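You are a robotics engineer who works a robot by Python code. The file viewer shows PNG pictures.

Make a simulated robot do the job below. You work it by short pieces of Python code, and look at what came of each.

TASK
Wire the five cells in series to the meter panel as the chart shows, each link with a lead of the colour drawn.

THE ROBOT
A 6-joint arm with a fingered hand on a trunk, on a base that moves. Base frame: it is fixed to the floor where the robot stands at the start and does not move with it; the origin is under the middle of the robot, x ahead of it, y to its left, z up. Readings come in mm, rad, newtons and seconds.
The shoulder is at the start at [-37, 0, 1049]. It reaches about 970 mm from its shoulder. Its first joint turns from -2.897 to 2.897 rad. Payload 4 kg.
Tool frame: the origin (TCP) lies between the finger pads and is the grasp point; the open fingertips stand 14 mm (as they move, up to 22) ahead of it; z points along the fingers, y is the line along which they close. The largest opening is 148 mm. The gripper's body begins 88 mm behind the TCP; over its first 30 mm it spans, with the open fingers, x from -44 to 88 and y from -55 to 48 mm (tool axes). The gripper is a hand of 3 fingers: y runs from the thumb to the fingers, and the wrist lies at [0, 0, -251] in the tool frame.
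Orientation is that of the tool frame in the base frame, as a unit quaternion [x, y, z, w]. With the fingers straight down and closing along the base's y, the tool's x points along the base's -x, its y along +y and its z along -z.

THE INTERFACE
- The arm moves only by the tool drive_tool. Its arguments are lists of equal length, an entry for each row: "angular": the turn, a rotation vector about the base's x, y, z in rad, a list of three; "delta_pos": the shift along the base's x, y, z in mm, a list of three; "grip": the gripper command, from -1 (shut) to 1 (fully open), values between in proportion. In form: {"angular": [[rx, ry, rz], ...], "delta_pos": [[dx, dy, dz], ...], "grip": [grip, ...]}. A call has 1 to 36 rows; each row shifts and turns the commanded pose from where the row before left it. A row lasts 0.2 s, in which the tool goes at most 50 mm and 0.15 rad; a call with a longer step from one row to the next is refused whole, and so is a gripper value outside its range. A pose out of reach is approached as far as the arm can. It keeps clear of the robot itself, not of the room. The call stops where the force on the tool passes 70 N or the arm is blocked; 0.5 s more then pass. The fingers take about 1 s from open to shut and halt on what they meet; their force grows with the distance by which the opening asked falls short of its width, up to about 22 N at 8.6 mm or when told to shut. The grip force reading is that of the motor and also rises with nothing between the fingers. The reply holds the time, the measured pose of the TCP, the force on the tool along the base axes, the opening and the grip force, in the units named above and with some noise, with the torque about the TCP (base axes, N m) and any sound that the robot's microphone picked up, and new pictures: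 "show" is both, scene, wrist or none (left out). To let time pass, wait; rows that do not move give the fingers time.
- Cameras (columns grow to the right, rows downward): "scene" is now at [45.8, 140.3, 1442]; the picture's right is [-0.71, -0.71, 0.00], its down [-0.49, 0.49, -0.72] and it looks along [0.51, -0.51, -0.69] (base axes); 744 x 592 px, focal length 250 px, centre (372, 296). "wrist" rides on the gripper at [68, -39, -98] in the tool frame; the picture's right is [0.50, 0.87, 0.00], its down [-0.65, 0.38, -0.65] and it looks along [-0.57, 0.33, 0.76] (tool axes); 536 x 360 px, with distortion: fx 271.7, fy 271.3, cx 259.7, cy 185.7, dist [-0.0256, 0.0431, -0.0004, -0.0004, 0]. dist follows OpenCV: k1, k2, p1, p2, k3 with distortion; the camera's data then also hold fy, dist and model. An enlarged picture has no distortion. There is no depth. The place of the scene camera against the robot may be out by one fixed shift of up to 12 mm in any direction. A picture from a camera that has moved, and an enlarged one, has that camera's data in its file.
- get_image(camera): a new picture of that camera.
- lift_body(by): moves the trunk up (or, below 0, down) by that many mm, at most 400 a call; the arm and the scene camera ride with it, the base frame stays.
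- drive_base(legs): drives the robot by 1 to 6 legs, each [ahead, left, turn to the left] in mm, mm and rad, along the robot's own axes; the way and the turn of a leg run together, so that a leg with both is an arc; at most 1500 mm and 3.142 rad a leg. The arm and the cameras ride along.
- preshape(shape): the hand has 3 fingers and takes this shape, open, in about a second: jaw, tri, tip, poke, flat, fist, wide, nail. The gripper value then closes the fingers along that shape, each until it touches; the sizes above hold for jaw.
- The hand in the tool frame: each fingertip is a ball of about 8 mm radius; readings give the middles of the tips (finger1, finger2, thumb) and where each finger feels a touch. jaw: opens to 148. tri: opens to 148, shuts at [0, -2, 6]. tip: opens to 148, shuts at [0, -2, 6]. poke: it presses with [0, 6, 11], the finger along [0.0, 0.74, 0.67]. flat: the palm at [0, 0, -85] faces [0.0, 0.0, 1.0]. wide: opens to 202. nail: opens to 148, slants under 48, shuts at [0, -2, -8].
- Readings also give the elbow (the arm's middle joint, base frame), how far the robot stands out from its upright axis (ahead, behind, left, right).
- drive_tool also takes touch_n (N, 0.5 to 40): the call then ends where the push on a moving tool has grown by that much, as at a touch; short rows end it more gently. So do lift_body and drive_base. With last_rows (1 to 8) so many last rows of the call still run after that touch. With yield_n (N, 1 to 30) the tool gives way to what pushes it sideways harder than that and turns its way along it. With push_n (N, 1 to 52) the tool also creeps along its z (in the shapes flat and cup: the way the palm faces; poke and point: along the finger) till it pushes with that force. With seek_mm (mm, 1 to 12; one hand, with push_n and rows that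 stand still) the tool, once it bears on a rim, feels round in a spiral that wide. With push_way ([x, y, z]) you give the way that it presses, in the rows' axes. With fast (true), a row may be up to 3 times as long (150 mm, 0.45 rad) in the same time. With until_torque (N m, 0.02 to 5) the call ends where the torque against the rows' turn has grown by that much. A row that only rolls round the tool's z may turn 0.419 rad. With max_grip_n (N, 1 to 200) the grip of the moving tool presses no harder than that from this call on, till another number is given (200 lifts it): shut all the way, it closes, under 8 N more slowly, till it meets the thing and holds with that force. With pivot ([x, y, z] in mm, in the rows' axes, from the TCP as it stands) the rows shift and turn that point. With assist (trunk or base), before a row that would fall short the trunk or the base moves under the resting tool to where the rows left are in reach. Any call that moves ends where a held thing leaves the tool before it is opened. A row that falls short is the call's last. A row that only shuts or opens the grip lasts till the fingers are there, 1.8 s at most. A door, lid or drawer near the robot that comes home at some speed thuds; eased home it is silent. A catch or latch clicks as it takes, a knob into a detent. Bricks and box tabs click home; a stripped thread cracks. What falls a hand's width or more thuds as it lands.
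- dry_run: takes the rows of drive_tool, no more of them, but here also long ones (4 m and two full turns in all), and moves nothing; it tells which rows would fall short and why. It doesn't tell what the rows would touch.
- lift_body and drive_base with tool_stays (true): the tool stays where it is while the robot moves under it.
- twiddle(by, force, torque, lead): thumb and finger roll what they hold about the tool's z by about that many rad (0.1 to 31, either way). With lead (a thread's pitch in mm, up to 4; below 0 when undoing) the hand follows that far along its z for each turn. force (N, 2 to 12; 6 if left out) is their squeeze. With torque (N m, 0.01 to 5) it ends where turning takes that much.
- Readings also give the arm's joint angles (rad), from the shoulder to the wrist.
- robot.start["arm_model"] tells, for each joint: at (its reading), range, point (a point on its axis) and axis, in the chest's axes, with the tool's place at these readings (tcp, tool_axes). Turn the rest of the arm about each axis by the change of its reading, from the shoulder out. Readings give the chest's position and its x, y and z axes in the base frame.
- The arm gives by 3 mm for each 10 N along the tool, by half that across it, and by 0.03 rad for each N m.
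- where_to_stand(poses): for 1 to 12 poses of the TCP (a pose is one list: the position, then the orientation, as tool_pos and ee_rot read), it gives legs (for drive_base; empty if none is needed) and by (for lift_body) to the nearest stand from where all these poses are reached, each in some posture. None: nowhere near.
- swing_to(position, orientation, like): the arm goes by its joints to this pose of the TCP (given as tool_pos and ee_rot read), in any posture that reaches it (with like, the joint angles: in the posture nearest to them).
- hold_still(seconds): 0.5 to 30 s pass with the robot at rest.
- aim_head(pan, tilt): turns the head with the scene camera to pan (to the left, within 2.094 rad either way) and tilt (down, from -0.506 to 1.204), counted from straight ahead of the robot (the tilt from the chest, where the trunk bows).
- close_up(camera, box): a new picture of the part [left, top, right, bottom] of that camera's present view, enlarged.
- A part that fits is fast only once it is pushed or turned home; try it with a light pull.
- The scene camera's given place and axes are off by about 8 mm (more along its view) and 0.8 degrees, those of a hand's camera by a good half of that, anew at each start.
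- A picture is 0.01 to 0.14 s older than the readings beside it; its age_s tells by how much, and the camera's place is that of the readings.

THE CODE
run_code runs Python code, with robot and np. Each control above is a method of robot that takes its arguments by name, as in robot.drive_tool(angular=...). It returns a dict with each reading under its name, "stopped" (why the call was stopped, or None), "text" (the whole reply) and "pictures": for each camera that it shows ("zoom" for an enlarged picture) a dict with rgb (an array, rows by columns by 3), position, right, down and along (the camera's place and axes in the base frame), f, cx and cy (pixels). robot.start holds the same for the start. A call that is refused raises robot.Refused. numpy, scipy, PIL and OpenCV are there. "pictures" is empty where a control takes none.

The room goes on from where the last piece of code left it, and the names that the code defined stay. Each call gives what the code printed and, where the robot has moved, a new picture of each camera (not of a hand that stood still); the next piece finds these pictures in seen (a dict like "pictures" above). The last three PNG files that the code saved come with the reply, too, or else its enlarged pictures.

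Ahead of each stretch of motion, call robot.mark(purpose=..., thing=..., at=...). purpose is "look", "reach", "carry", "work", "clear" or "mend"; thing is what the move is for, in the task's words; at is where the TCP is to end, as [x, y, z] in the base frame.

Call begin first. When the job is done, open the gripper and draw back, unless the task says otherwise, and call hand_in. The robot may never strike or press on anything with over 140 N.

Request:
begin()

```text
The code runs in /workdir/runs/start0.
time: 0.0
tool_pos: [342.8, 42.3, 1309.5]
ee_rot: [0.0, 1.0, 0.0, 0.0]
force: [-0.1, 0.9, -1.2]
torque: [0.01, 0.02, -0.03]
grip_width: 148.0
gripper_force: 0.0
shape: jaw
fingertips: [[70.9, 40.8, 6.0], [-71.2, 41.1, 6.5], [-0.3, -82.4, 6.1]]
joint angles: [-0.15, -0.106, 0.0, 1.19, -0.028, 1.88, -1.431]
elbow: [27.9, 0.9, 1419.5]
trunk travel left (down, up): [-200.0, 117.0]
robot x, y, heading: [-0.1, -2.5, 0.003]
stands out: [426.0, 309.0, 359.0, 260.0]
chest position: [-66.9, 0.6, 1054.1]
chest axes: [[0.9839, 0.0, -0.1789], [0.0, 1.0, 0.0], [0.1789, 0.0, 0.9839]]
head pan, tilt: [-0.785, 0.764]
at 0 s; pictures: scene, wrist
```

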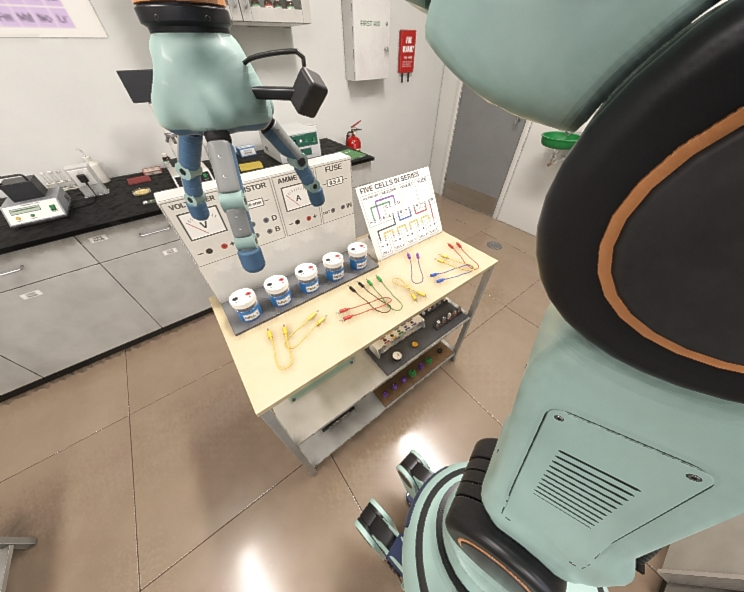

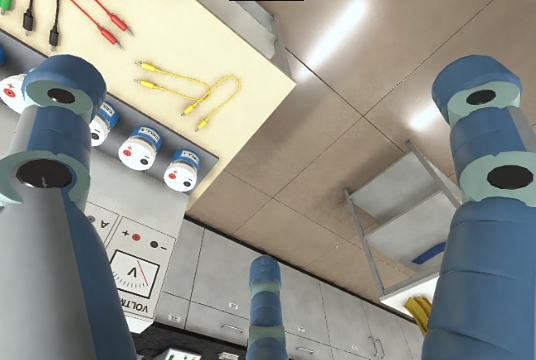

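```python
import numpy as np, cv2
from PIL import Image
print(robot.start.keys())
print(robot.start['arm_model'])
for k,v in robot.start['pictures'].items():
    print(k,{a:b for a,b in v.items() if a!='rgb'})
r=robot.close_up(camera='scene',box=[345,160,465,265])
print(r['text'])
r=robot.close_up(camera='scene',box=[150,140,370,300])
r=robot.close_up(camera='scene',box=[320,230,500,340])
```

```text
dict_keys(['stopped', 'text', 'time', 'tool_pos', 'ee_rot', 'force', 'torque', 'grip_width', 'gripper_force', 'shape', 'fingertips', 'joint angles', 'elbow', 'trunk travel left (down, up)', 'robot x, y, heading', 'stands out', 'chest position', 'chest axes', 'head pan, tilt', 'pictures', 'arm_model'])
{'at': [-0.14992, -0.10681, 0.0, 1.19066, -0.0281, 1.8792, -1.43169], 'range': [[-2.86234, 2.86234], [-1.46608, 2.05949], [0.0, 0.0], [0.03491, 2.56563], [-2.86234, 2.86234], [-2.00713, 2.00713], [-3.00197, 3.00197]], 'point': [[30.0, 0.0, -167.5], [30.0, 0.0, 0.0], [18.2, -1.8, 111.7], [27.9, -0.3, 376.3], [106.9, 11.6, 461.7], [312.3, 42.6, 571.7], [324.9, 42.6, 502.8]], 'axis': [[0.0, 0.0, -1.0], [-0.1494, 0.9888, 0.0], [0.0, 0.0, 0.0], [-0.1494, 0.9888, 0.0], [0.8738, 0.132, 0.468], [-0.1363, 0.9904, -0.0249], [0.1795, 0.0, -0.9838]], 'slides': [False, False, False, False, False, False, False], 'tcp': [357.3, 42.6, 325.0], 'tool_axes': [[-0.9838, 0.0001, -0.1795], [0.0001, 1.0, 0.0], [0.1795, 0.0, -0.9838]]}
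scene {'position': array([  45.8,  140.3, 1442. ]), 'right': array([-0.7073, -0.7069,  0.    ]), 'down': array([-0.4892,  0.4894, -0.7219]), 'along': array([ 0.5103, -0.5106, -0.692 ]), 'f': 250.3, 'cx': 372.0, 'cy': 296.0, 'age_s': 0.022}
wrist {'position': array([ 274.2,    3.8, 1407.2]), 'right': array([-4.993e-01,  8.664e-01,  2.000e-04]), 'down': array([0.6552, 0.3775, 0.6543]), 'along': array([ 0.5668,  0.3269, -0.7562]), 'f': 271.7, 'cx': 259.7, 'cy': 185.7, 'fy': 271.3, 'dist': array([-0.0256,  0.0431, -0.0004, -0.0004,  0.    ]), 'model': 'radial', 'age_s': 0.043}
5.64 times; it has an f, cx and cy of its own
at 0 s; pictures: 002_zoom.png, 003_zoom.png, 004_zoom.png
```

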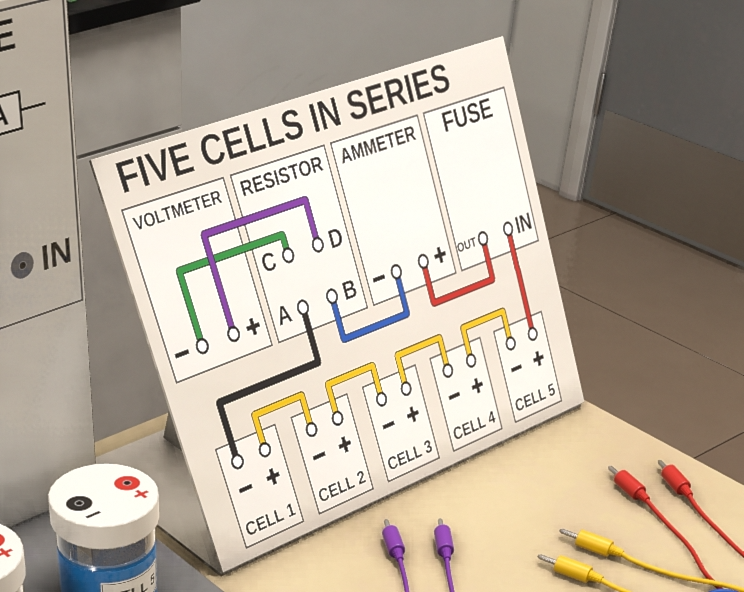

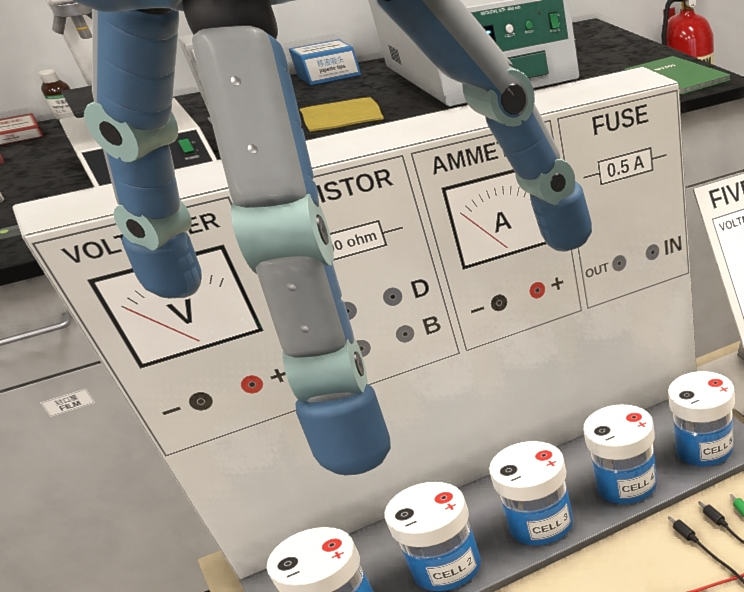

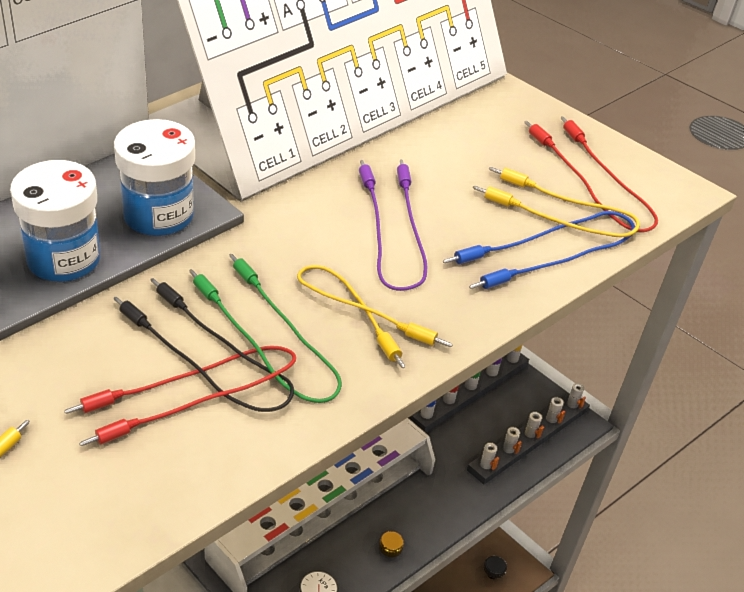

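```python
Z={}
Z['a']=robot.close_up(camera='scene',box=[215,275,365,395])['pictures']['zoom']
Z['b']=robot.close_up(camera='wrist',box=[100,30,280,200])['pictures']['zoom']
Z['c']=robot.close_up(camera='wrist',box=[0,0,150,110])['pictures']['zoom']
for k in Z: print(k,{a:b for a,b in Z[k].items() if a!='rgb'},Z[k]['rgb'].shape)
```

```text
a {'position': array([  45.8,  140.3, 1442. ]), 'right': array([-0.7073, -0.7069,  0.    ]), 'down': array([-0.4892,  0.4894, -0.7219]), 'along': array([ 0.5103, -0.5106, -0.692 ]), 'f': 1234.7, 'cx': 776.5, 'cy': 103.6, 'age_s': 0.022} (592, 744, 3)
b {'position': array([ 274.2,    3.8, 1407.2]), 'right': array([-4.993e-01,  8.664e-01,  2.000e-04]), 'down': array([0.6552, 0.3775, 0.6543]), 'along': array([ 0.5668,  0.3269, -0.7562]), 'f': 568.5, 'cx': 414.2, 'cy': 327.2, 'age_s': 0.043} (357, 536, 3)
c {'position': array([ 274.2,    3.8, 1407.2]), 'right': array([-4.993e-01,  8.664e-01,  2.000e-04]), 'down': array([0.6552, 0.3775, 0.6543]), 'along': array([ 0.5668,  0.3269, -0.7562]), 'f': 874.1, 'cx': 854.9, 'cy': 596.9, 'age_s': 0.043} (357, 536, 3)
at 0 s; pictures: 005_zoom.png, 006_zoom.png, 007_zoom.png
```

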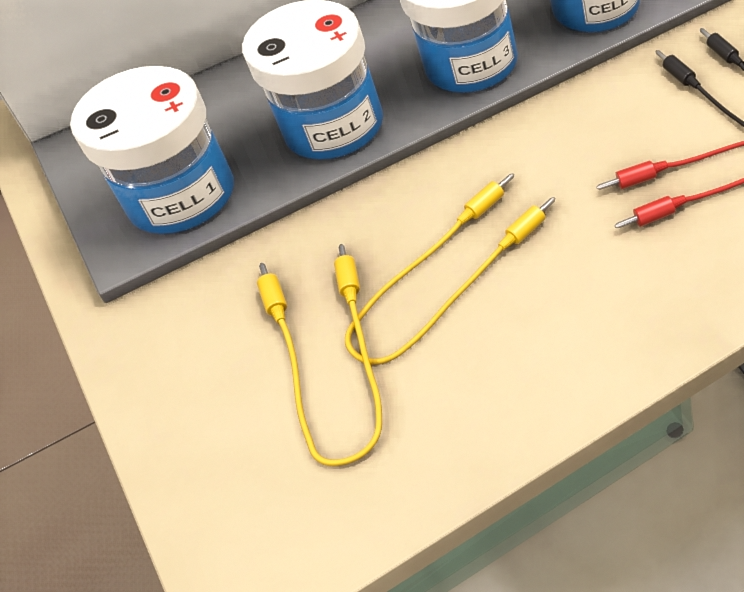

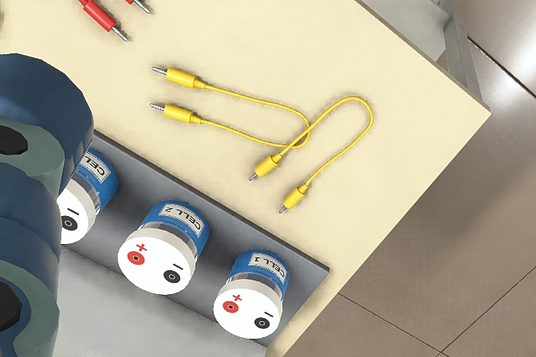

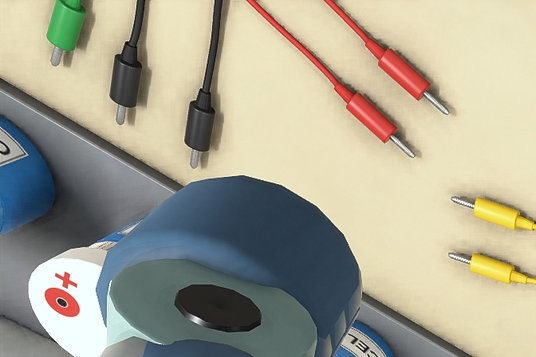

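```python
np.set_printoptions(precision=1,suppress=True,linewidth=150)
from scipy.spatial.transform import Rotation as Rot
def ray(P,u,v):
    if 'dist' in P and P.get('dist') is not None and np.any(P['dist']):
        K=np.array([[P['f'],0,P['cx']],[0,P.get('fy',P['f']),P['cy']],[0,0,1]])
        x,y=cv2.undistortPoints(np.array([[[u,v]]],float),K,np.array(P['dist'],float))[0,0]
    else:
        x,y=(u-P['cx'])/P['f'],(v-P['cy'])/P['f']
    d=P['along']+x*P['right']+y*P['down']
    return np.array(P['position'],float),d/np.linalg.norm(d)
def proj(P,X):
    d=np.array(X,float)-P['position']; c=np.array([d@P['right'],d@P['down'],d@P['along']])
    x,y=c[0]/c[2],c[1]/c[2]
    if 'dist' in P and P.get('dist') is not None:
        k1,k2,p1,p2,k3=P['dist']; r2=x*x+y*y; s=1+k1*r2+k2*r2*r2
        x,y=x*s+2*p1*x*y+p2*(r2+2*x*x), y*s+p1*(r2+2*y*y)+2*p2*x*y
    return np.array([P['cx']+P['f']*x,P['cy']+P.get('fy',P['f'])*y])
def tri(rs):
    A=np.zeros((3,3));b=np.zeros(3)
    for o,d in rs:
        M=np.eye(3)-np.outer(d,d);A+=M;b+=M@o
    X=np.linalg.solve(A,b)
    return X,[round(float(np.linalg.norm(np.cross(X-o,d))),1) for o,d in rs]
def onz(P,u,v,z):
    o,d=ray(P,u,v);return o+d*(z-o[2])/d[2]
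pairs={'c1-':((101,119),(262,322)),'c1+':((165,92),(230,307)),'c2-':((271,47),(173,276)),'c2+':((328,23),(136,257)),
'y1a tip':((262,264),(281,212)),'y1b tip':((341,245),(250,179)),'y2a tip':((513,175),(150,105)),'y2b tip':((554,198),(152,68)),
'tray corner top':((104,295),(329,268))}
for k,(a,b) in pairs.items(): print(k,*tri([ray(Z['a'],*a),ray(Z['b'],*b)]))
S0=robot.start['pictures']['scene'];W0=robot.start['pictures']['wrist']
print('table corner',*tri([ray(S0,258,415),ray(Z['b'],491,112)]))
```

```text
c1- [703.8  57.2 929.6] [5.4, 5.4]
c1+ [701.7  19.8 928.1] [6.0, 6.0]
c2- [685.6 -43.7 934.7] [6.2, 6.2]
c2+ [682.9 -81.8 932.8] [6.0, 6.0]
y1a tip [619.1  28.5 841.5] [7.2, 7.2]
y1b tip [600.8 -14.9 837.7] [7.1, 7.1]
y2a tip [ 577.7 -129.4  831.7] [8.0, 8.0]
y2b tip [ 541.6 -136.2  831.1] [7.9, 7.9]
tray corner top [660.3 107.  845.1] [5.6, 5.6]
table corner [416.5 173.8 814.6] [9.1, 9.1]
at 0 s; pictures: none, as the robot has not moved
```

```python
for n,p in {'front-left':(258,415),'front-right':(498,261),'back-left':(209,298),'back-right':(444,231),'chartL':(378,261),'chartR':(443,232),'trayR':(379,267),'trayL':(236,335)}.items(): print(n,onz(S0,*p,830))
for n,p in {'c1':(243,297),'c2':(276,282),'c3':(306,270),'c4':(333,258),'c5':(358,247)}.items(): print(n,onz(S0,*p,930))
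print('floor leg',onz(S0,313,474,0),onz(S0,457,362,0))
Z['d']=robot.close_up(camera='scene',box=[150,140,274,238])['pictures']['zoom']
Z['e']=robot.close_up(camera='scene',box=[250,145,374,243])['pictures']['zoom']
Z['f']=robot.close_up(camera='wrist',box=[60,170,240,350])['pictures']['zoom']
```

```text
front-left [400.4 166.3 830. ]
front-right [ 276.3 -827.7  830. ]
back-left [893.9  99.7 830. ]
back-right [ 572.1 -879.9  830. ]
chartL [ 627.5 -476.8  830. ]
chartR [ 570.2 -868.3  830. ]
trayR [ 596.3 -450.3  830. ]
trayL [668.4 102.1 830. ]
c1 [688.9  34.  930. ]
c2 [681.4 -69.4 930. ]
c3 [ 666.2 -170.9  930. ]
c4 [ 656.6 -277.1  930. ]
c5 [ 646.1 -386.8  930. ]
floor leg [439.5 145.2   0. ] [ 276.4 -875.6    0. ]
at 0 s; pictures: 008_zoom.png, 009_zoom.png, 010_zoom.png
```

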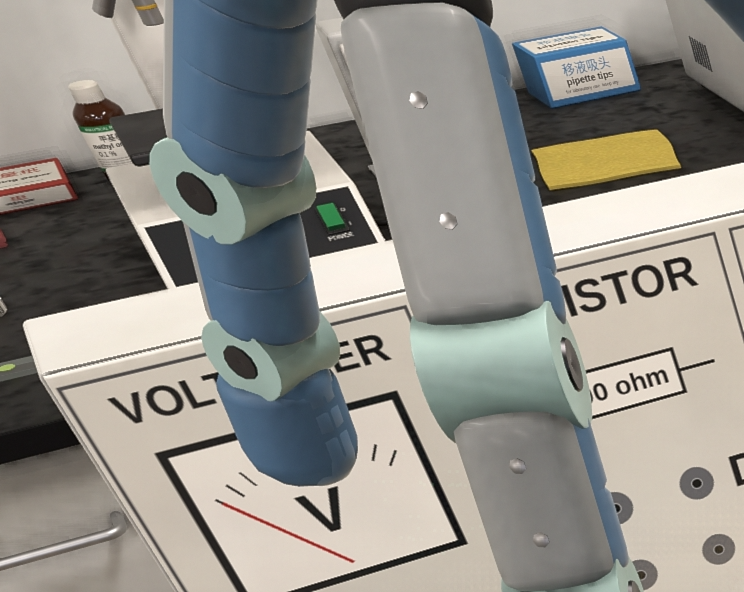

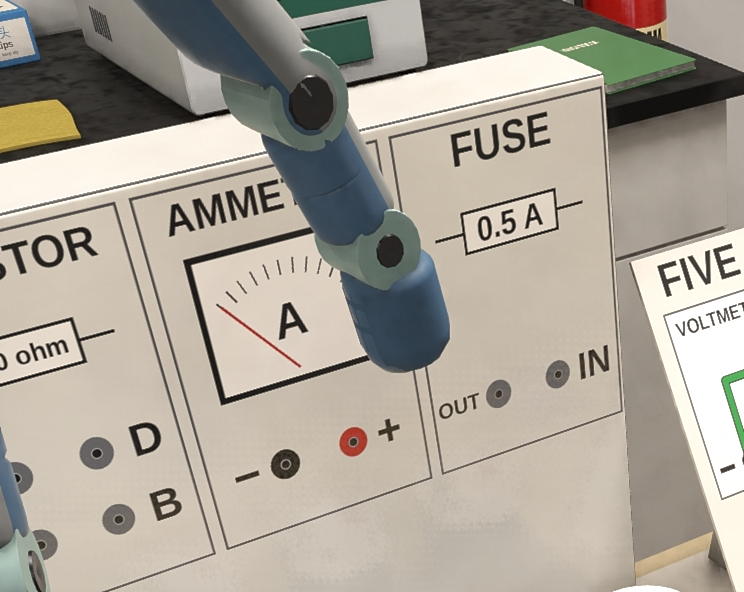

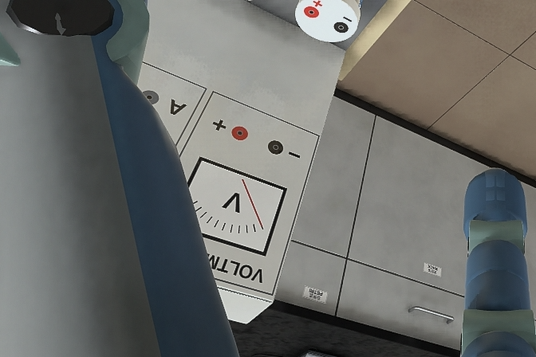

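```python
Z['g']=robot.close_up(camera='scene',box=[150,140,370,300])['pictures']['zoom']
Z['h']=robot.close_up(camera='scene',box=[320,230,500,340])['pictures']['zoom']
for k,(a,b) in {'V-':((200,401),(275,147)),'V+':((252,384),(239,133)),'panel TL front':((24,233),(273,301)),'frame BL':((165,454),(319,135))}.items():
    print(k,*tri([ray(Z['g'],*a),ray(Z['f'],*b)]))
def plen(P,pts,z=835):
    X=np.array([onz(P,*p,z) for p in pts]);return np.linalg.norm(np.diff(X,axis=0),axis=1).sum()
print('y1 cord',plen(Z['a'],[(280,318),(295,360),(300,410),(312,452),(335,463),(362,455),(378,430),(376,390),(362,340),(352,300)]))
print('y2 cord',plen(Z['a'],[(462,221),(425,255),(385,286),(355,320),(349,345),(365,360),(390,357),(425,330),(460,290),(502,246)]))
H=Z['h']
print('red1',plen(H,[(122,393),(170,380),(220,362),(260,349),(285,349),(295,358),(285,371),(240,387),(190,403),(140,423)]))
print('black',plen(H,[(148,326),(180,352),(210,382),(240,405),(270,410),(290,400),(288,385),(255,362),(215,335),(186,307)]))
print('green',plen(H,[(220,301),(245,335),(275,372),(300,397),(325,400),(339,385),(330,362),(295,325),(258,285)]))
print('purple',plen(H,[(371,192),(380,230),(380,270),(390,287),(412,287),(425,272),(420,245),(409,215),(406,192)]))
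print('blue',plen(H,[(487,249),(540,235),(590,217),(620,213),(635,225),(620,242),(570,258),(515,273)]))
print('red2',plen(H,[(553,148),(580,180),(605,212),(630,230),(652,227),(655,210),(625,180),(585,143)]))
print('y4',plen(H,[(532,185),(575,202),(615,208),(637,222),(625,235),(590,231),(550,218),(517,205)]))
print('y3',plen(H,[(382,330),(360,298),(335,272),(310,266),(300,277),(315,292),(360,308),(403,327)]))
print('body',plen(Z['a'],[(511,240),(541,212)]),'pin',plen(Z['a'],[(541,212),(554,198)]))
Z['i']=robot.close_up(camera='wrist',box=[95,0,155,40])['pictures']['zoom']
Z['j']=robot.close_up(camera='scene',box=[140,90,340,280])['pictures']['zoom']
```

```text
V- [ 805.2   43.1 1042.1] [3.7, 3.7]
V+ [ 795.5    2.7 1045.1] [4.1, 4.1]
panel TL front [ 806.7   88.8 1198.2] [1.0, 1.0]
frame BL [ 807.8   85.6 1007.5] [3.5, 3.5]
y1 cord 244.10398182755821
y2 cord 240.4724232245103
red1 305.7301570603801
black 309.1241813273486
green 313.980718089375
purple 315.95254970188057
blue 324.5397283126109
red2 324.05800892484166
y4 243.9583446056576
y3 236.9447240994554
body 28.443183535858775 pin 13.998003461824363
at 0 s; pictures: 012_zoom.png, 013_zoom.png, 014_zoom.png
```

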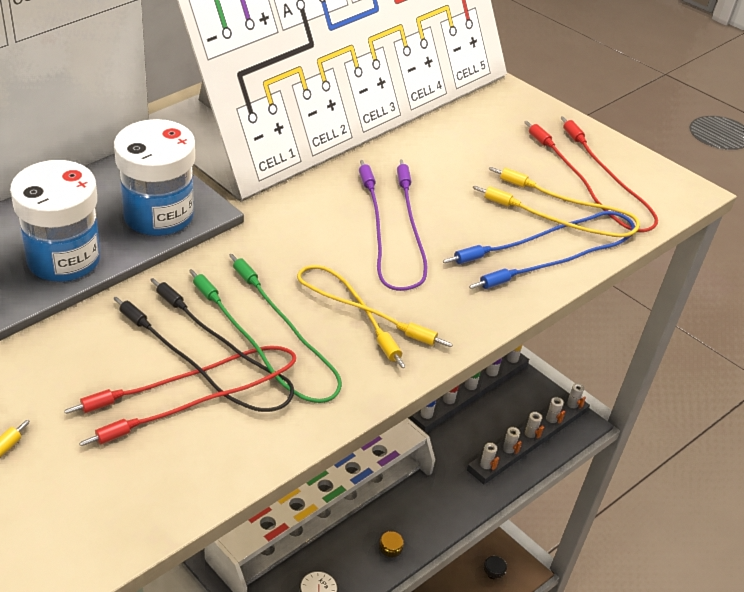

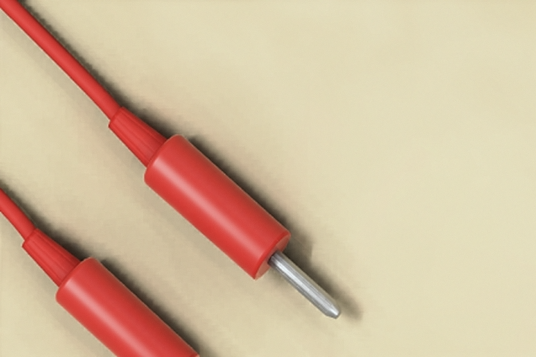

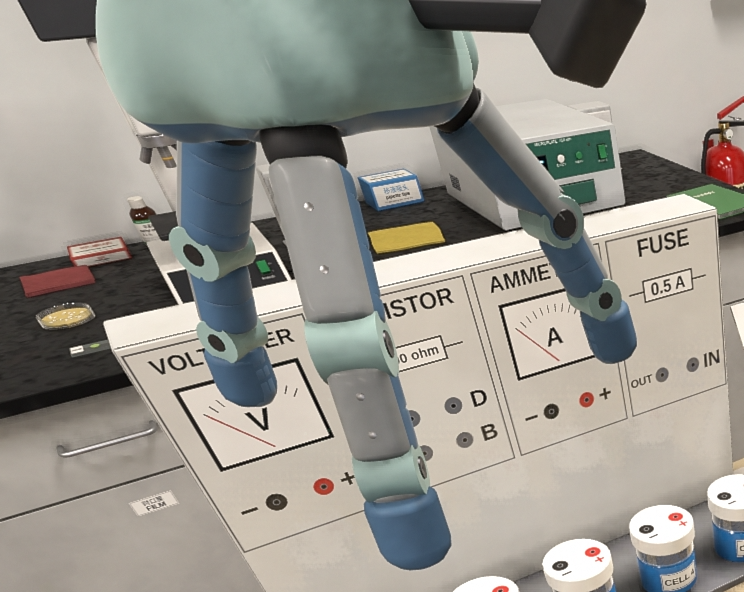

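```python
import pickle
AM=robot.start['arm_model']
def fk_chest(q):
    R=np.eye(3);t=np.zeros(3);pts=[];axs=[]
    for i in range(7):
        p=np.array(AM['point'][i]);a=np.array(AM['axis'][i])
        pts.append(R@p+t);axs.append(R@a)
        if np.linalg.norm(a)<.5: continue
        Ri=Rot.from_rotvec(a/np.linalg.norm(a)*(q[i]-AM['at'][i])).as_matrix()
        t=R@(p-Ri@p)+t;R=R@Ri
    return R@np.array(AM['tcp'])+t,R@np.array(AM['tool_axes']).T,np.array(pts),np.array(axs)
def fk(q,ch):
    c,C=ch;p,R,pts,axs=fk_chest(q)
    return c+C@p,C@R,pts@C.T+c,axs@C.T
def chest(r): return np.array(r['chest position']),np.array(r['chest axes']).T
JI=[0,1,3,4,5,6];LIM=np.array(AM['range'])
def ik(p,R,q0,ch,it=60):
    q=np.array(q0,float)
    for _ in range(it):
        pp,RR,pts,axs=fk(q,ch)
        e=np.r_[(p-pp)/300,Rot.from_matrix(R@RR.T).as_rotvec()]
        if np.linalg.norm(e)<2e-4: break
        J=np.array([np.r_[np.cross(axs[i],pp-pts[i])/300,axs[i]] for i in JI]).T
        dq=J.T@np.linalg.solve(J@J.T+1e-4*np.eye(6),e)
        dq*=min(1,0.3/np.abs(dq).max())
        q[JI]+=dq;q=np.clip(q,LIM[:,0],LIM[:,1])
    return q,np.linalg.norm(e)
cur=robot.start
print(fk(cur['joint angles'],chest(cur))[:2])
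Z['k']=robot.close_up(camera='scene',box=[420,235,490,290])['pictures']['zoom']
Z['l']=robot.close_up(camera='scene',box=[335,272,410,327])['pictures']['zoom']
Z['m']=robot.close_up(camera='wrist',box=[125,50,255,137])['pictures']['zoom']
```

```text
(array([ 342.9,   43.3, 1309.8]), array([[-1.,  0., -0.],
       [ 0.,  1., -0.],
       [ 0., -0., -1.]]))
at 0 s; pictures: 015_zoom.png, 016_zoom.png, 017_zoom.png
```

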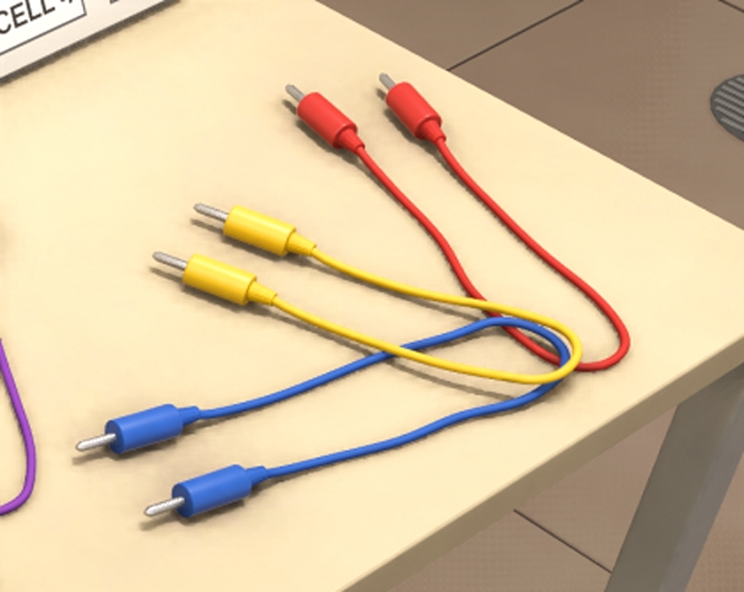

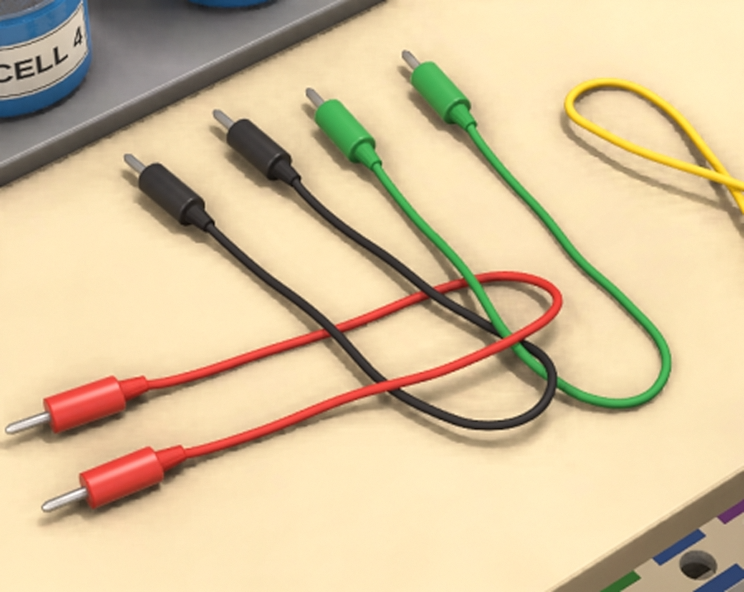

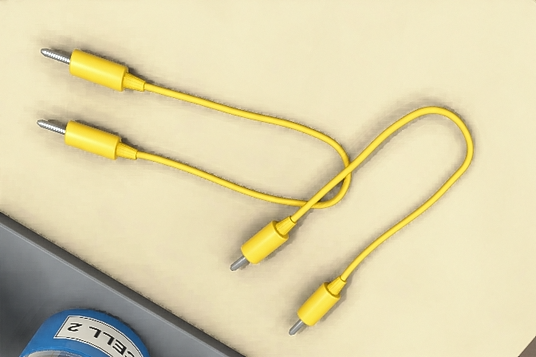

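```python
HD=-0.124
U=np.array([np.cos(HD),np.sin(HD),0]);V=np.array([-np.sin(HD),np.cos(HD),0]);K=np.array([0,0,1.])
def W(u,v,z): return u*U+v*V+z*K
def T(X): X=np.array(X);return np.array([X@U,X@V,X[2]])
def unit(v): v=np.array(v,float);return v/np.linalg.norm(v)
AZ={'f1':np.radians(30),'f2':np.radians(150),'th':np.radians(-90)}
def et_(top): return np.array([np.cos(AZ[top]),np.sin(AZ[top]),0])
def frame(z,t,top):
    # tool rotation with tool z along z and the 'top' finger toward t
    z=unit(z);t=unit(t-(t@z)*z);e=et_(top);ez=np.array([0,0,1.])
    return np.column_stack([t,np.cross(z,t),z])@np.column_stack([e,np.cross(ez,e),ez]).T
def pickR(a,th,top='f1'):
    th=np.radians(th);a=unit([a[0],a[1],0])
    return frame(a*np.sin(th)-K*np.cos(th),a*np.cos(th)+K*np.sin(th),top)
def pose(r=None):
    r=r or cur
    return np.array(r['tool_pos'],float),Rot.from_quat(r['ee_rot']).as_matrix()
def g_of(op): return float(np.clip(op/74.-1,-1,1))
LOG=[];state={'g':1.0}
def brief(r):
    p,R=pose(r)
    print('t',r['time'],'stop',r['stopped'],'| uvz',T(p),'F',r['force'],'Tq',r['torque'],'w',r['grip_width'],'gf',r['gripper_force'])
    print('   q',r['joint angles'],'tips',r['fingertips'])
    for k in r:
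        if k not in robot.start and k not in('pictures',): print('   ',k,r[k])
def path(wps,g=None,vmax=42,wmax=0.135,start=None,nmin=2,gspan=(0,1)):
    # wps: list of (p,R); a smooth eased path from the present pose through them
    from scipy.interpolate import PchipInterpolator,CubicSpline
    p0,R0=start or pose()
    P=[p0]+[np.array(w[0],float) for w in wps];Rs=[R0]+[w[1] for w in wps]
    rv=[Rot.from_matrix(Rs[i+1]@Rs[i].T).as_rotvec() for i in range(len(wps))]
    c=np.r_[0,np.cumsum([max(np.linalg.norm(P[i+1]-P[i])/vmax,np.linalg.norm(rv[i])/wmax,1e-3) for i in range(len(wps))])]
    f=PchipInterpolator(c,np.array([T(x) for x in P])) if len(P)>2 else (lambda s:T(P[0])+(T(P[1])-T(P[0]))*s/c[-1])
    def at(s):
        i=min(np.searchsorted(c,s,side='right')-1,len(wps)-1)
        return W(*f(s)),Rot.from_rotvec(rv[i]*(s-c[i])/(c[i+1]-c[i])).as_matrix()@Rs[i]
    n=max(nmin,int(np.ceil(c[-1]))+ (2 if c[-1]>2 else 1))
    while True:
        w=np.minimum(1,np.minimum(np.arange(n)+.7,np.arange(n)[::-1]+.7)/2.0);s=np.r_[0,np.cumsum(w)]/w.sum()*c[-1]
        ps=[at(x) for x in s]
        dp=[ps[i+1][0]-ps[i][0] for i in range(n)];dr=[Rot.from_matrix(ps[i+1][1]@ps[i][1].T).as_rotvec() for i in range(n)]
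        if max(map(np.linalg.norm,dp))<=min(49,vmax*1.17) and max(map(np.linalg.norm,dr))<=0.148: break
        n+=1
    g0=state['g'];g=g0 if g is None else g
    gs=[g0+(g-g0)*float(np.clip(((i+1)/n-gspan[0])/(gspan[1]-gspan[0]),0,1)) for i in range(n)]
    return dict(angular=[list(map(float,x)) for x in dr],delta_pos=[list(map(float,x)) for x in dp],grip=gs),ps
def check(ps,q=None,ch=None,verbose=True):
    q=np.array(cur['joint angles'] if q is None else q);ch=ch or chest(cur);out=[];worst=0;step=0
    for p,R in ps:
        q2,e=ik(p,R,q,ch);step=max(step,np.abs(q2-q).max());q=q2;worst=max(worst,e);out.append(q)
    out=np.array(out)
    if verbose:
        with np.printoptions(precision=2): print('rows',len(ps)-1,'err %.4f step %.2f'%(worst,step),'qend',q,'min',out.min(0),'max',out.max(0),'min|q6| %.2f'%np.abs(out[:,5]).min())
    return out
def run(rows,**kw):
    global cur
    n=len(rows['grip'])
    for i in range(0,n,36):
        r=robot.drive_tool(**{k:v[i:i+36] for k,v in rows.items()},**kw)
        cur=r;LOG.append(r);state['g']=rows['grip'][min(n,i+36)-1]
        if r['stopped']: break
    brief(r);return r
def go(wps,g=None,vmax=42,wmax=0.135,gspan=(0,1),nmin=2,**kw):
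    rows,ps=path(wps,g,vmax,wmax,gspan=gspan,nmin=nmin);return run(rows,**kw)
CAMP=np.array([68,-39,-98.]);CAMR=np.array([[0.4993,0.8664,0],[-0.6552,0.3775,-0.6543],[-0.5668,0.3269,0.7562]])
def wcam(p,R):
    d=dict(W0);d['position']=p+R@CAMP;d['right'],d['down'],d['along']=R@CAMR[0],R@CAMR[1],R@CAMR[2];return d
M=Z['m']
for n,(a,b) in {'y1a':((331,291),(305,319)),'y1b':((280,231),(249,255))}.items():
    A,B=onz(M,*a,837),onz(M,*b,837);print(n,T(A),T(B),np.degrees(np.arctan2(*T(B-A)[1::-1])))
A,B=onz(M,331,291,837),onz(M,305,319,837);a=unit(B-A)
Rp=pickR(a,55);Mx=A+6*a
pp=Mx-Rp@(np.array([0,0,6.])-13*et_('f1'))
print(T(pp))
R0=pose()[1];rv=Rot.from_matrix(Rp@R0.T).as_rotvec();print(rv,np.linalg.norm(rv))
rows,ps=path([(pp+90*K-40*a,Rp),(pp,Rp)],g_of(36));qs=check(ps)
for (p,R),q in list(zip(ps,qs))[::2]:
    with np.printoptions(precision=2): print(T(p).round(),q,proj(wcam(p,R),Mx).round(),proj(wcam(p,R),[701,20,930]).round())
```

```text
y1a [582.9 116.2 837. ] [607.3 113.  837. ] -7.322001078787759
y1b [568.3  76.3 837. ] [591.   69.3 837. ] -17.129043335478546
[591.4 115.1 851.1]
[ 1.2 -0.5 -2.6] 2.9006571386773152
rows 26 err 0.0002 step 0.90 qend [-0.2   0.56  0.    2.01  0.68 -0.64  0.71] min [-0.25 -0.3   0.    1.19 -0.03 -0.64 -1.43] max [0.05 0.56 0.   2.23 1.29 1.88 0.71] min|q6| 0.04
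[ 335.   84. 1310.] [-0.15 -0.11  0.    1.19 -0.03  1.88 -1.43] [204. 122.] [171. 174.]
[ 340.   90. 1308.] [-0.11 -0.12  0.    1.21  0.04  1.83 -1.31] [206. 114.] [182. 171.]
[ 351.   98. 1299.] [-0.04 -0.16  0.    1.3   0.15  1.71 -1.12] [207. 102.] [197. 164.]
[ 365.  104. 1282.] [ 0.01 -0.21  0.    1.43  0.24  1.54 -0.95] [205.  91.] [211. 157.]
[ 381.  109. 1258.] [ 0.04 -0.25  0.    1.58  0.32  1.34 -0.78] [200.  81.] [224. 149.]
[ 399.  113. 1228.] [ 0.05 -0.29  0.    1.74  0.38  1.11 -0.62] [194.  75.] [236. 140.]
[ 420.  116. 1192.] [ 0.04 -0.3   0.    1.89  0.43  0.85 -0.44] [186.  72.] [248. 131.]
[ 442.  118. 1152.] [-0.   -0.29  0.    2.04  0.46  0.57 -0.26] [179.  74.] [260. 120.]
[ 465.  119. 1109.] [-0.06 -0.23  0.    2.15  0.47  0.27 -0.03] [174.  79.] [273. 106.]
[ 490.  120. 1062.] [-0.13 -0.11  0.    2.22  1.29 -0.04 -0.59] [172.  90.] [288.  90.]
[ 515.  120. 1012.] [-0.19  0.04  0.    2.23  0.76 -0.3   0.21] [174. 105.] [306.  69.]
[541. 120. 962.] [-0.24  0.23  0.    2.17  0.85 -0.51  0.43] [183. 125.] [331.  39.]
[570. 118. 900.] [-0.23  0.42  0.    2.08  0.78 -0.6   0.62] [206. 151.] [400.  14.]
[591. 115. 851.] [-0.2   0.56  0.    2.01  0.68 -0.64  0.71] [237. 178.] [525. -17.]
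at 0 s; pictures: none, as the robot has not moved
```

```python
def jpath(qs,g=None,vmax=42,wmax=0.135,qmax=0.2,gspan=(0,1),frac=1.0,q0=None,ch=None):
    from scipy.interpolate import PchipInterpolator
    ch=ch or chest(cur);own=q0 is None
    Q=[np.array(cur['joint angles'] if own else q0,float)]+[np.array(x,float) for x in qs]
    F=[fk(q,ch)[:2] for q in Q]
    c=np.r_[0,np.cumsum([max(np.linalg.norm(F[i+1][0]-F[i][0])/vmax,Rot.from_matrix(F[i+1][1]@F[i][1].T).magnitude()/wmax,np.abs(Q[i+1]-Q[i]).max()/qmax,1e-3) for i in range(len(qs))])]
    f=PchipInterpolator(c,np.array(Q)) if len(Q)>2 else (lambda s:Q[0]+(Q[1]-Q[0])*s/c[-1])
    ss=np.linspace(0,c[-1]*frac,200);qq=[f(s) for s in ss];FF=[fk(q,ch)[:2] for q in qq]
    cc=np.r_[0,np.cumsum([max(np.linalg.norm(FF[i+1][0]-FF[i][0])/vmax,Rot.from_matrix(FF[i+1][1]@FF[i][1].T).magnitude()/wmax,np.abs(qq[i+1]-qq[i]).max()/qmax,1e-6) for i in range(199)])]
    n=int(np.ceil(cc[-1]))+2
    w=np.minimum(1,np.minimum(np.arange(n)+.7,np.arange(n)[::-1]+.7)/2.0);s=np.interp(np.r_[0,np.cumsum(w)]/w.sum()*cc[-1],cc,ss)
    qn=[f(x) for x in s];ps=[fk(q,ch)[:2] for q in qn]
    if own:
        p0,R0=pose();ep=p0-ps[0][0];er=Rot.from_matrix(R0@ps[0][1].T).as_rotvec()
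        ps=[(p+ep*(1-i/n),Rot.from_rotvec(er*(1-i/n)).as_matrix()@R) for i,(p,R) in enumerate(ps)]
    dp=[ps[i+1][0]-ps[i][0] for i in range(n)];dr=[Rot.from_matrix(ps[i+1][1]@ps[i][1].T).as_rotvec() for i in range(n)]
    g0=state['g'];g=g0 if g is None else g
    gs=[g0+(g-g0)*float(np.clip(((i+1)/n-gspan[0])/(gspan[1]-gspan[0]),0,1)) for i in range(n)]
    return dict(angular=[list(map(float,x)) for x in dr],delta_pos=[list(map(float,x)) for x in dp],grip=gs),ps,qn
def showp(ps,qn,k=2,pts=()):
    for i in list(range(0,len(ps)-1,k))+[len(ps)-1]:
        p,R=ps[i]
        with np.printoptions(precision=2): print(i,T(p).round(),'z',T(R[:,2]),'q',np.array(qn[i]),*[proj(wcam(p,R),X).round() for X in pts])
ph=pp+75*K-45*a
qh,e=ik(ph,Rp,qs[-3],chest(cur));print(qh,e)
rows,ps,qn=jpath([qh],g_of(36));showp(ps,qn,2,[Mx,[701,20,930],[805,43,1042]])
print(robot.dry_run(**rows)['text'])
```

```text
[-0.3  0.3  0.   2.2  0.8 -0.6  0.6] 3.665108543432379e-05
0 [ 335.   84. 1310.] z [-0.  0. -1.] q [-0.15 -0.11  0.    1.19 -0.03  1.88 -1.43] [204. 122.] [171. 174.] [154. 242.]
2 [ 366.  110. 1281.] z [ 0.05  0.07 -1.  ] q [-0.16 -0.08  0.    1.25  0.03  1.73 -1.31] [200. 100.] [171. 159.] [162. 233.]
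4 [ 414.  154. 1234.] z [ 0.13  0.19 -0.97] q [-0.17 -0.03  0.    1.35  0.12  1.47 -1.1 ] [175.  68.] [160. 145.] [171. 228.]
6 [ 452.  192. 1192.] z [ 0.21  0.29 -0.93] q [-0.18  0.01  0.    1.44  0.2   1.22 -0.9 ] [135.  58.] [145. 151.] [181. 237.]
8 [ 483.  220. 1155.] z [ 0.28  0.37 -0.88] q [-0.19  0.05  0.    1.53  0.28  1.   -0.72] [97. 74.] [138. 173.] [200. 252.]
10 [ 509.  239. 1122.] z [ 0.36  0.41 -0.83] q [-0.2   0.09  0.    1.62  0.36  0.78 -0.55] [ 76. 111.] [147. 201.] [231. 266.]
12 [ 530.  248. 1089.] z [ 0.45  0.42 -0.79] q [-0.21  0.12  0.    1.7   0.43  0.57 -0.38] [ 78. 154.] [172. 227.] [274. 273.]
14 [ 548.  247. 1058.] z [ 0.53  0.4  -0.74] q [-0.22  0.16  0.    1.78  0.51  0.37 -0.22] [100. 191.] [210. 241.] [327. 266.]
16 [ 560.  236. 1026.] z [ 0.62  0.35 -0.71] q [-0.23  0.2   0.    1.85  0.58  0.16 -0.05] [133. 213.] [255. 239.] [387. 240.]
18 [567. 216. 995.] z [ 0.69  0.26 -0.67] q [-0.24  0.23  0.    1.93  0.65 -0.04  0.11] [169. 217.] [301. 217.] [454. 188.]
20 [566. 186. 965.] z [ 0.75  0.14 -0.64] q [-0.24  0.27  0.    2.02  0.72 -0.25  0.28] [199. 201.] [342. 169.] [535.  88.]
22 [557. 148. 939.] z [ 0.8 -0.  -0.6] q [-0.25  0.31  0.    2.1   0.8  -0.47  0.46] [211. 164.] [368.  86.] [ 700. -171.]
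24 [547. 121. 926.] z [ 0.81 -0.1  -0.57] q [-0.26  0.33  0.    2.15  0.85 -0.6   0.57] [204. 130.] [368.  11.] [1121. -863.]
every row is in reach
fingertips at the last pose, as now bent (base frame): [[608.0, 40.0, 990.0], [522.0, -12.0, 890.0], [557.0, 126.0, 890.0]]
at 0 s; pictures: scene, wrist
```

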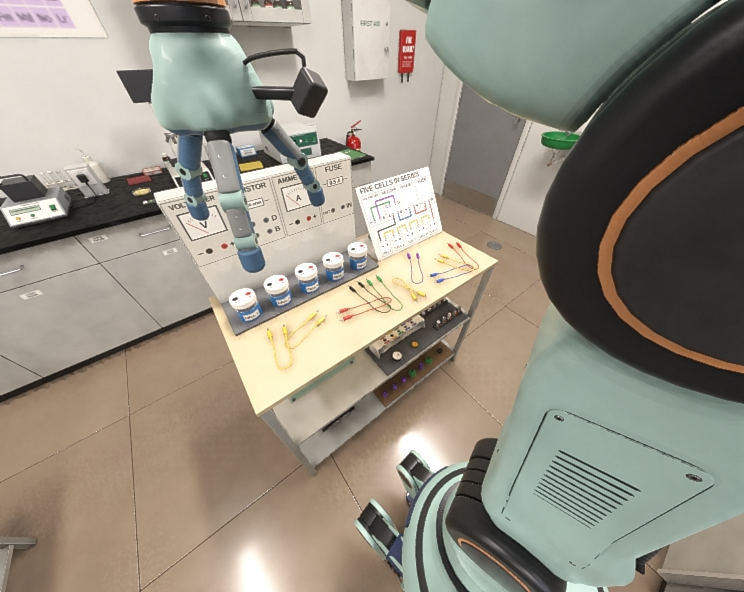

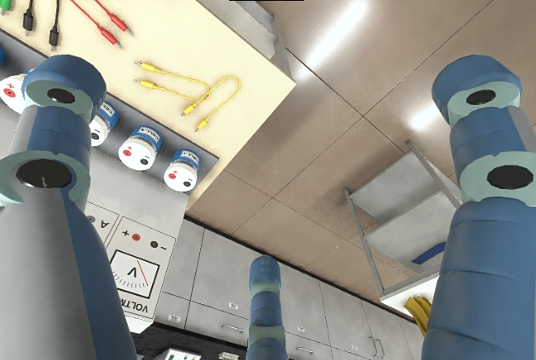

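```python
qm=np.array([-0.10,-0.08,0,1.74,0.36,0.80,-0.52])
rows,ps,qn=jpath([qm]);showp(ps,qn,4,[Mx,[701,20,930],[805,43,1042]])
robot.mark(purpose='reach',thing='first plug of the left yellow lead',at=[float(x) for x in pp])
r=run(rows,show='both')
VW=[dict(r=robot.start,w=W0,s=S0,z=[Z['b'],Z['f'],Z['m'],Z['c']])]
def snap(boxes=(),cam='wrist'):
    w=robot.get_image(camera='wrist');d=dict(r=cur,w=w['pictures']['wrist'],z=[])
    for b in boxes: d['z'].append(robot.close_up(camera=cam,box=list(b))['pictures']['zoom'])
    VW.append(d);return d
print({k:v for k,v in r['pictures']['wrist'].items() if k!='rgb'})
```

```text
0 [ 335.   84. 1310.] z [-0.  0. -1.] q [-0.15 -0.11  0.    1.19 -0.03  1.88 -1.43] [204. 122.] [171. 174.] [154. 242.]
4 [ 394.  130. 1248.] z [ 0.14  0.17 -0.98] q [-0.13 -0.1   0.    1.38  0.11  1.5  -1.11] [193.  78.] [179. 150.] [189. 227.]
8 [ 446.  166. 1192.] z [ 0.29  0.32 -0.9 ] q [-0.11 -0.09  0.    1.59  0.25  1.1  -0.77] [155.  64.] [182. 151.] [231. 224.]
12 [ 478.  175. 1155.] z [ 0.42  0.37 -0.83] q [-0.1  -0.08  0.    1.74  0.36  0.8  -0.52] [136.  82.] [199. 160.] [275. 215.]
t 2.8 stop None | uvz [ 479.1  175.  1153.3] F [-0.5, 0.1, 0.3] Tq [0.02, 0.0, 0.01] w 148.0 gf 0.1
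   q [-0.103, -0.079, 0.0, 1.74, 0.358, 0.798, -0.52] tips [[70.9, 40.8, 6.0], [-71.2, 41.1, 6.5], [-0.3, -82.4, 6.1]]
    joints allow a turn about the tool's z of [3.491, -2.443]
{'position': array([ 392.1,  132.6, 1219. ]), 'right': array([0.4, 0.7, 0.5]), 'down': array([ 0.3, -0.7,  0.7]), 'along': array([ 0.9, -0.2, -0.5]), 'f': 271.7, 'cx': 259.7, 'cy': 185.7, 'fy': 271.3, 'dist': array([-0.,  0., -0., -0.,  0.]), 'model': 'radial', 'age_s': 0.017}
at 3 s; pictures: scene, wrist
```

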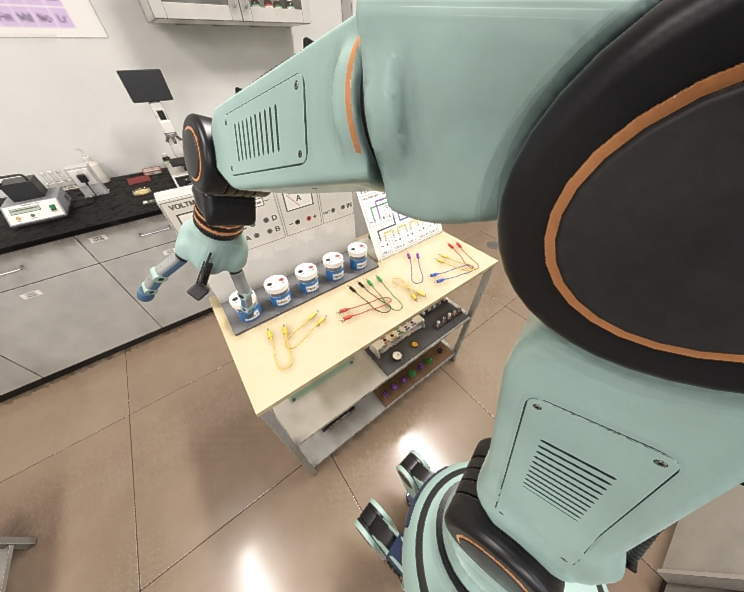

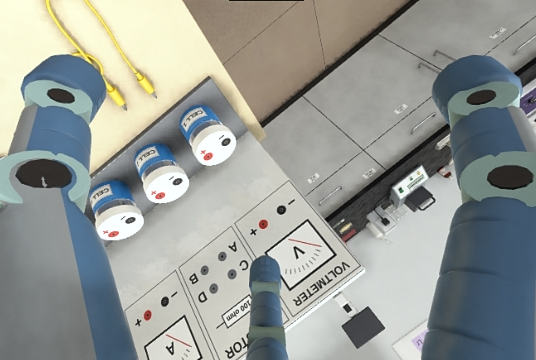

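```python
d=snap([(135,120,255,210),(85,190,175,250),(180,190,300,300),(125,280,195,335),(95,55,175,115)])
def montage(ims,name,cols=2,size=None):
    ims=[np.ascontiguousarray(i) for i in ims]
    if size: ims=[cv2.resize(i,size,interpolation=cv2.INTER_AREA) for i in ims]
    h=max(i.shape[0] for i in ims);w=max(i.shape[1] for i in ims);rows=(len(ims)+cols-1)//cols
    out=np.zeros((rows*h,cols*w,3),np.uint8)
    for k,i in enumerate(ims): out[k//cols*h:k//cols*h+i.shape[0],k%cols*w:k%cols*w+i.shape[1]]=i
    Image.fromarray(out).save(name)
montage([z['rgb'] for z in d['z'][:4]],'m.png')
with np.printoptions(precision=4):
    for z in d['z']: print({k:v for k,v in z.items() if k!='rgb'})
    print({k:v for k,v in d['w'].items() if k!='rgb'})
    for i in range(3):
        r=robot.get_image(camera='wrist');print(r.keys() if i==0 else '',r['pictures']['wrist']['position'],r['pictures']['wrist']['along'])
    print(cur['tool_pos'],cur['ee_rot'],cur['robot x, y, heading'],cur['chest position'])
    p,R=pose();w=cur['pictures']['wrist'];print(R.T@(w['position']-p),R.T@w['right'],R.T@w['down'],R.T@w['along'])
```

```text
{'position': array([ 392.1,  132.6, 1219. ]), 'right': array([0.4451, 0.7251, 0.5255]), 'down': array([ 0.2747, -0.6691,  0.6905]), 'along': array([ 0.8523, -0.163 , -0.497 ]), 'f': 1073.4, 'cx': 524.3, 'cy': 260.6, 'age_s': 0.017}
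{'position': array([ 392.1,  132.6, 1219. ]), 'right': array([0.4451, 0.7251, 0.5255]), 'down': array([ 0.2747, -0.6691,  0.6905]), 'along': array([ 0.8523, -0.163 , -0.497 ]), 'f': 1608.5, 'cx': 1037.4, 'cy': -25.7, 'age_s': 0.017}
{'position': array([ 392.1,  132.6, 1219. ]), 'right': array([0.4451, 0.7251, 0.5255]), 'down': array([ 0.2747, -0.6691,  0.6905]), 'along': array([ 0.8523, -0.163 , -0.497 ]), 'f': 877.4, 'cx': 331.6, 'cy': -14.1, 'age_s': 0.017}
{'position': array([ 392.1,  132.6, 1219. ]), 'right': array([0.4451, 0.7251, 0.5255]), 'down': array([ 0.2747, -0.6691,  0.6905]), 'along': array([ 0.8523, -0.163 , -0.497 ]), 'f': 1753.4, 'cx': 913.3, 'cy': -611.7, 'age_s': 0.017}
{'position': array([ 392.1,  132.6, 1219. ]), 'right': array([0.4451, 0.7251, 0.5255]), 'down': array([ 0.2747, -0.6691,  0.6905]), 'along': array([ 0.8523, -0.163 , -0.497 ]), 'f': 1608.5, 'cx': 1007.7, 'cy': 777.1, 'age_s': 0.017}
{'position': array([ 392.1,  132.6, 1219. ]), 'right': array([0.4451, 0.7251, 0.5255]), 'down': array([ 0.2747, -0.6691,  0.6905]), 'along': array([ 0.8523, -0.163 , -0.497 ]), 'f': 271.7, 'cx': 259.7, 'cy': 185.7, 'fy': 271.3, 'dist': array([-0.0256,  0.0431, -0.0004, -0.0004,  0.    ]), 'model': 'radial', 'age_s': 0.017}
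dict_keys(['stopped', 'text', 'taken', 'pictures']) [ 392.1  132.6 1219. ] [ 0.8523 -0.163  -0.497 ]
 [ 392.1  132.6 1219. ] [ 0.8523 -0.163  -0.497 ]
 [ 392.1  132.6 1219. ] [ 0.8523 -0.163  -0.497 ]
[497.1, 114.4, 1153.3] [0.516, 0.805, 0.27, 0.116] [-0.1, -2.5, 0.003] [-66.8, 0.6, 1054.1]
[ 68.5801 -38.337  -97.4668] [0.4994 0.8664 0.0005] [-0.6551  0.3779 -0.6542] [-0.567   0.3264  0.7563]
at 3 s; pictures: m.png
```

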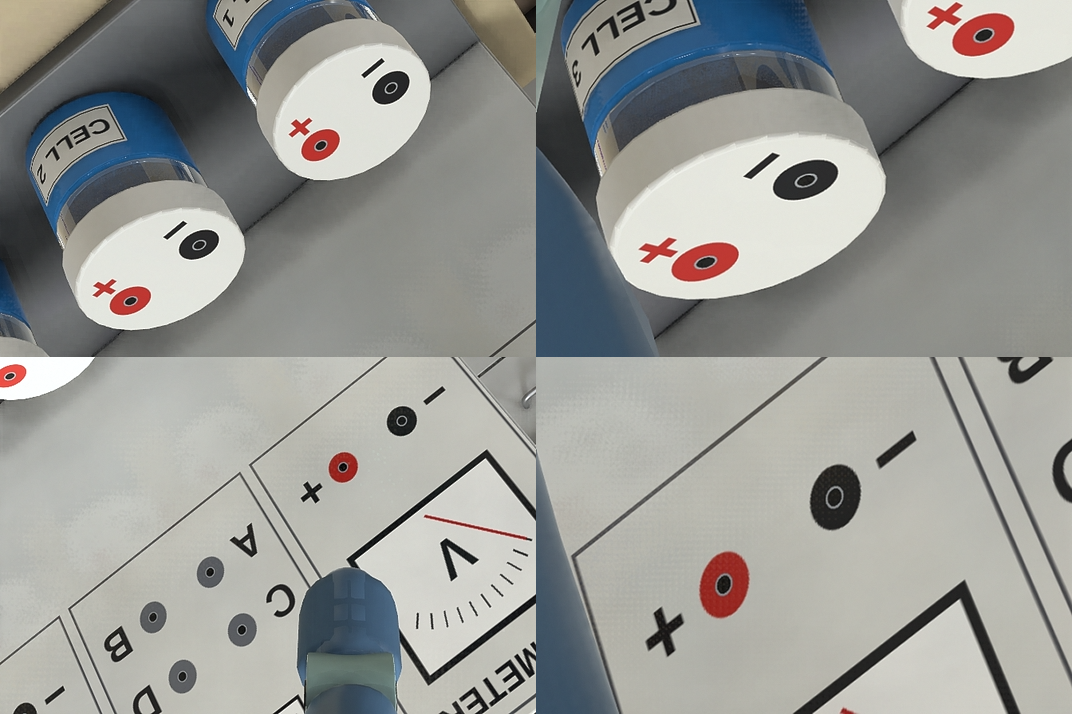

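```python
qm2=np.array([-0.16,0.07,0,2.02,0.60,-0.02,0.10])
rows,ps,qn=jpath([qm2,qh]);showp(ps,qn,1,[Mx,[701,20,930],[686,-82,930]])
```

```text
0 [ 479.  175. 1153.] z [ 0.42  0.37 -0.83] q [-0.1  -0.08  0.    1.74  0.36  0.8  -0.52] [136.  81.] [199. 160.] [149. 201.]
1 [ 483.  175. 1150.] z [ 0.44  0.37 -0.82] q [-0.1  -0.08  0.    1.76  0.37  0.76 -0.49] [133.  82.] [200. 159.] [151. 202.]
2 [ 493.  176. 1142.] z [ 0.49  0.37 -0.79] q [-0.11 -0.07  0.    1.79  0.39  0.67 -0.43] [127.  85.] [203. 158.] [159. 206.]
3 [ 505.  177. 1131.] z [ 0.53  0.36 -0.76] q [-0.11 -0.06  0.    1.83  0.41  0.57 -0.35] [121.  93.] [208. 159.] [169. 212.]
4 [ 515.  177. 1118.] z [ 0.58  0.35 -0.74] q [-0.12 -0.04  0.    1.87  0.44  0.46 -0.27] [118. 103.] [214. 160.] [182. 218.]
5 [ 525.  176. 1104.] z [ 0.62  0.34 -0.71] q [-0.12 -0.02  0.    1.9   0.47  0.36 -0.19] [117. 114.] [222. 161.] [196. 223.]
6 [ 534.  175. 1090.] z [ 0.65  0.31 -0.69] q [-0.13 -0.    0.    1.94  0.51  0.26 -0.11] [119. 126.] [232. 161.] [212. 227.]
7 [ 542.  172. 1076.] z [ 0.69  0.29 -0.67] q [-0.14  0.02  0.    1.97  0.54  0.16 -0.04] [123. 136.] [242. 159.] [229. 228.]
8 [ 549.  167. 1062.] z [ 0.72  0.25 -0.64] q [-0.15  0.05  0.    2.    0.57  0.05  0.04] [128. 145.] [252. 155.] [247. 226.]
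9 [ 554.  161. 1048.] z [ 0.75  0.21 -0.62] q [-0.16  0.08  0.    2.03  0.61 -0.05  0.12] [134. 152.] [262. 147.] [264. 221.]
10 [ 559.  155. 1031.] z [ 0.78  0.16 -0.61] q [-0.18  0.11  0.    2.05  0.65 -0.15  0.2 ] [142. 157.] [274. 137.] [284. 214.]
11 [ 560.  148. 1009.] z [ 0.8   0.11 -0.6 ] q [-0.19  0.15  0.    2.08  0.69 -0.25  0.28] [155. 160.] [291. 123.] [308. 203.]
12 [559. 141. 985.] z [ 0.81  0.05 -0.59] q [-0.21  0.2   0.    2.1   0.74 -0.36  0.37] [170. 158.] [311. 103.] [335. 187.]
13 [556. 133. 959.] z [ 0.81 -0.01 -0.58] q [-0.23  0.26  0.    2.13  0.78 -0.47  0.46] [186. 150.] [336.  71.] [365. 163.]
14 [550. 125. 935.] z [ 0.81 -0.08 -0.58] q [-0.25  0.31  0.    2.14  0.83 -0.56  0.53] [199. 137.] [358.  32.] [391. 135.]
15 [547. 121. 926.] z [ 0.81 -0.1  -0.57] q [-0.26  0.33  0.    2.15  0.85 -0.6   0.57] [204. 130.] [368.  11.] [403. 121.]
at 3 s; pictures: none, as the robot has not moved
```

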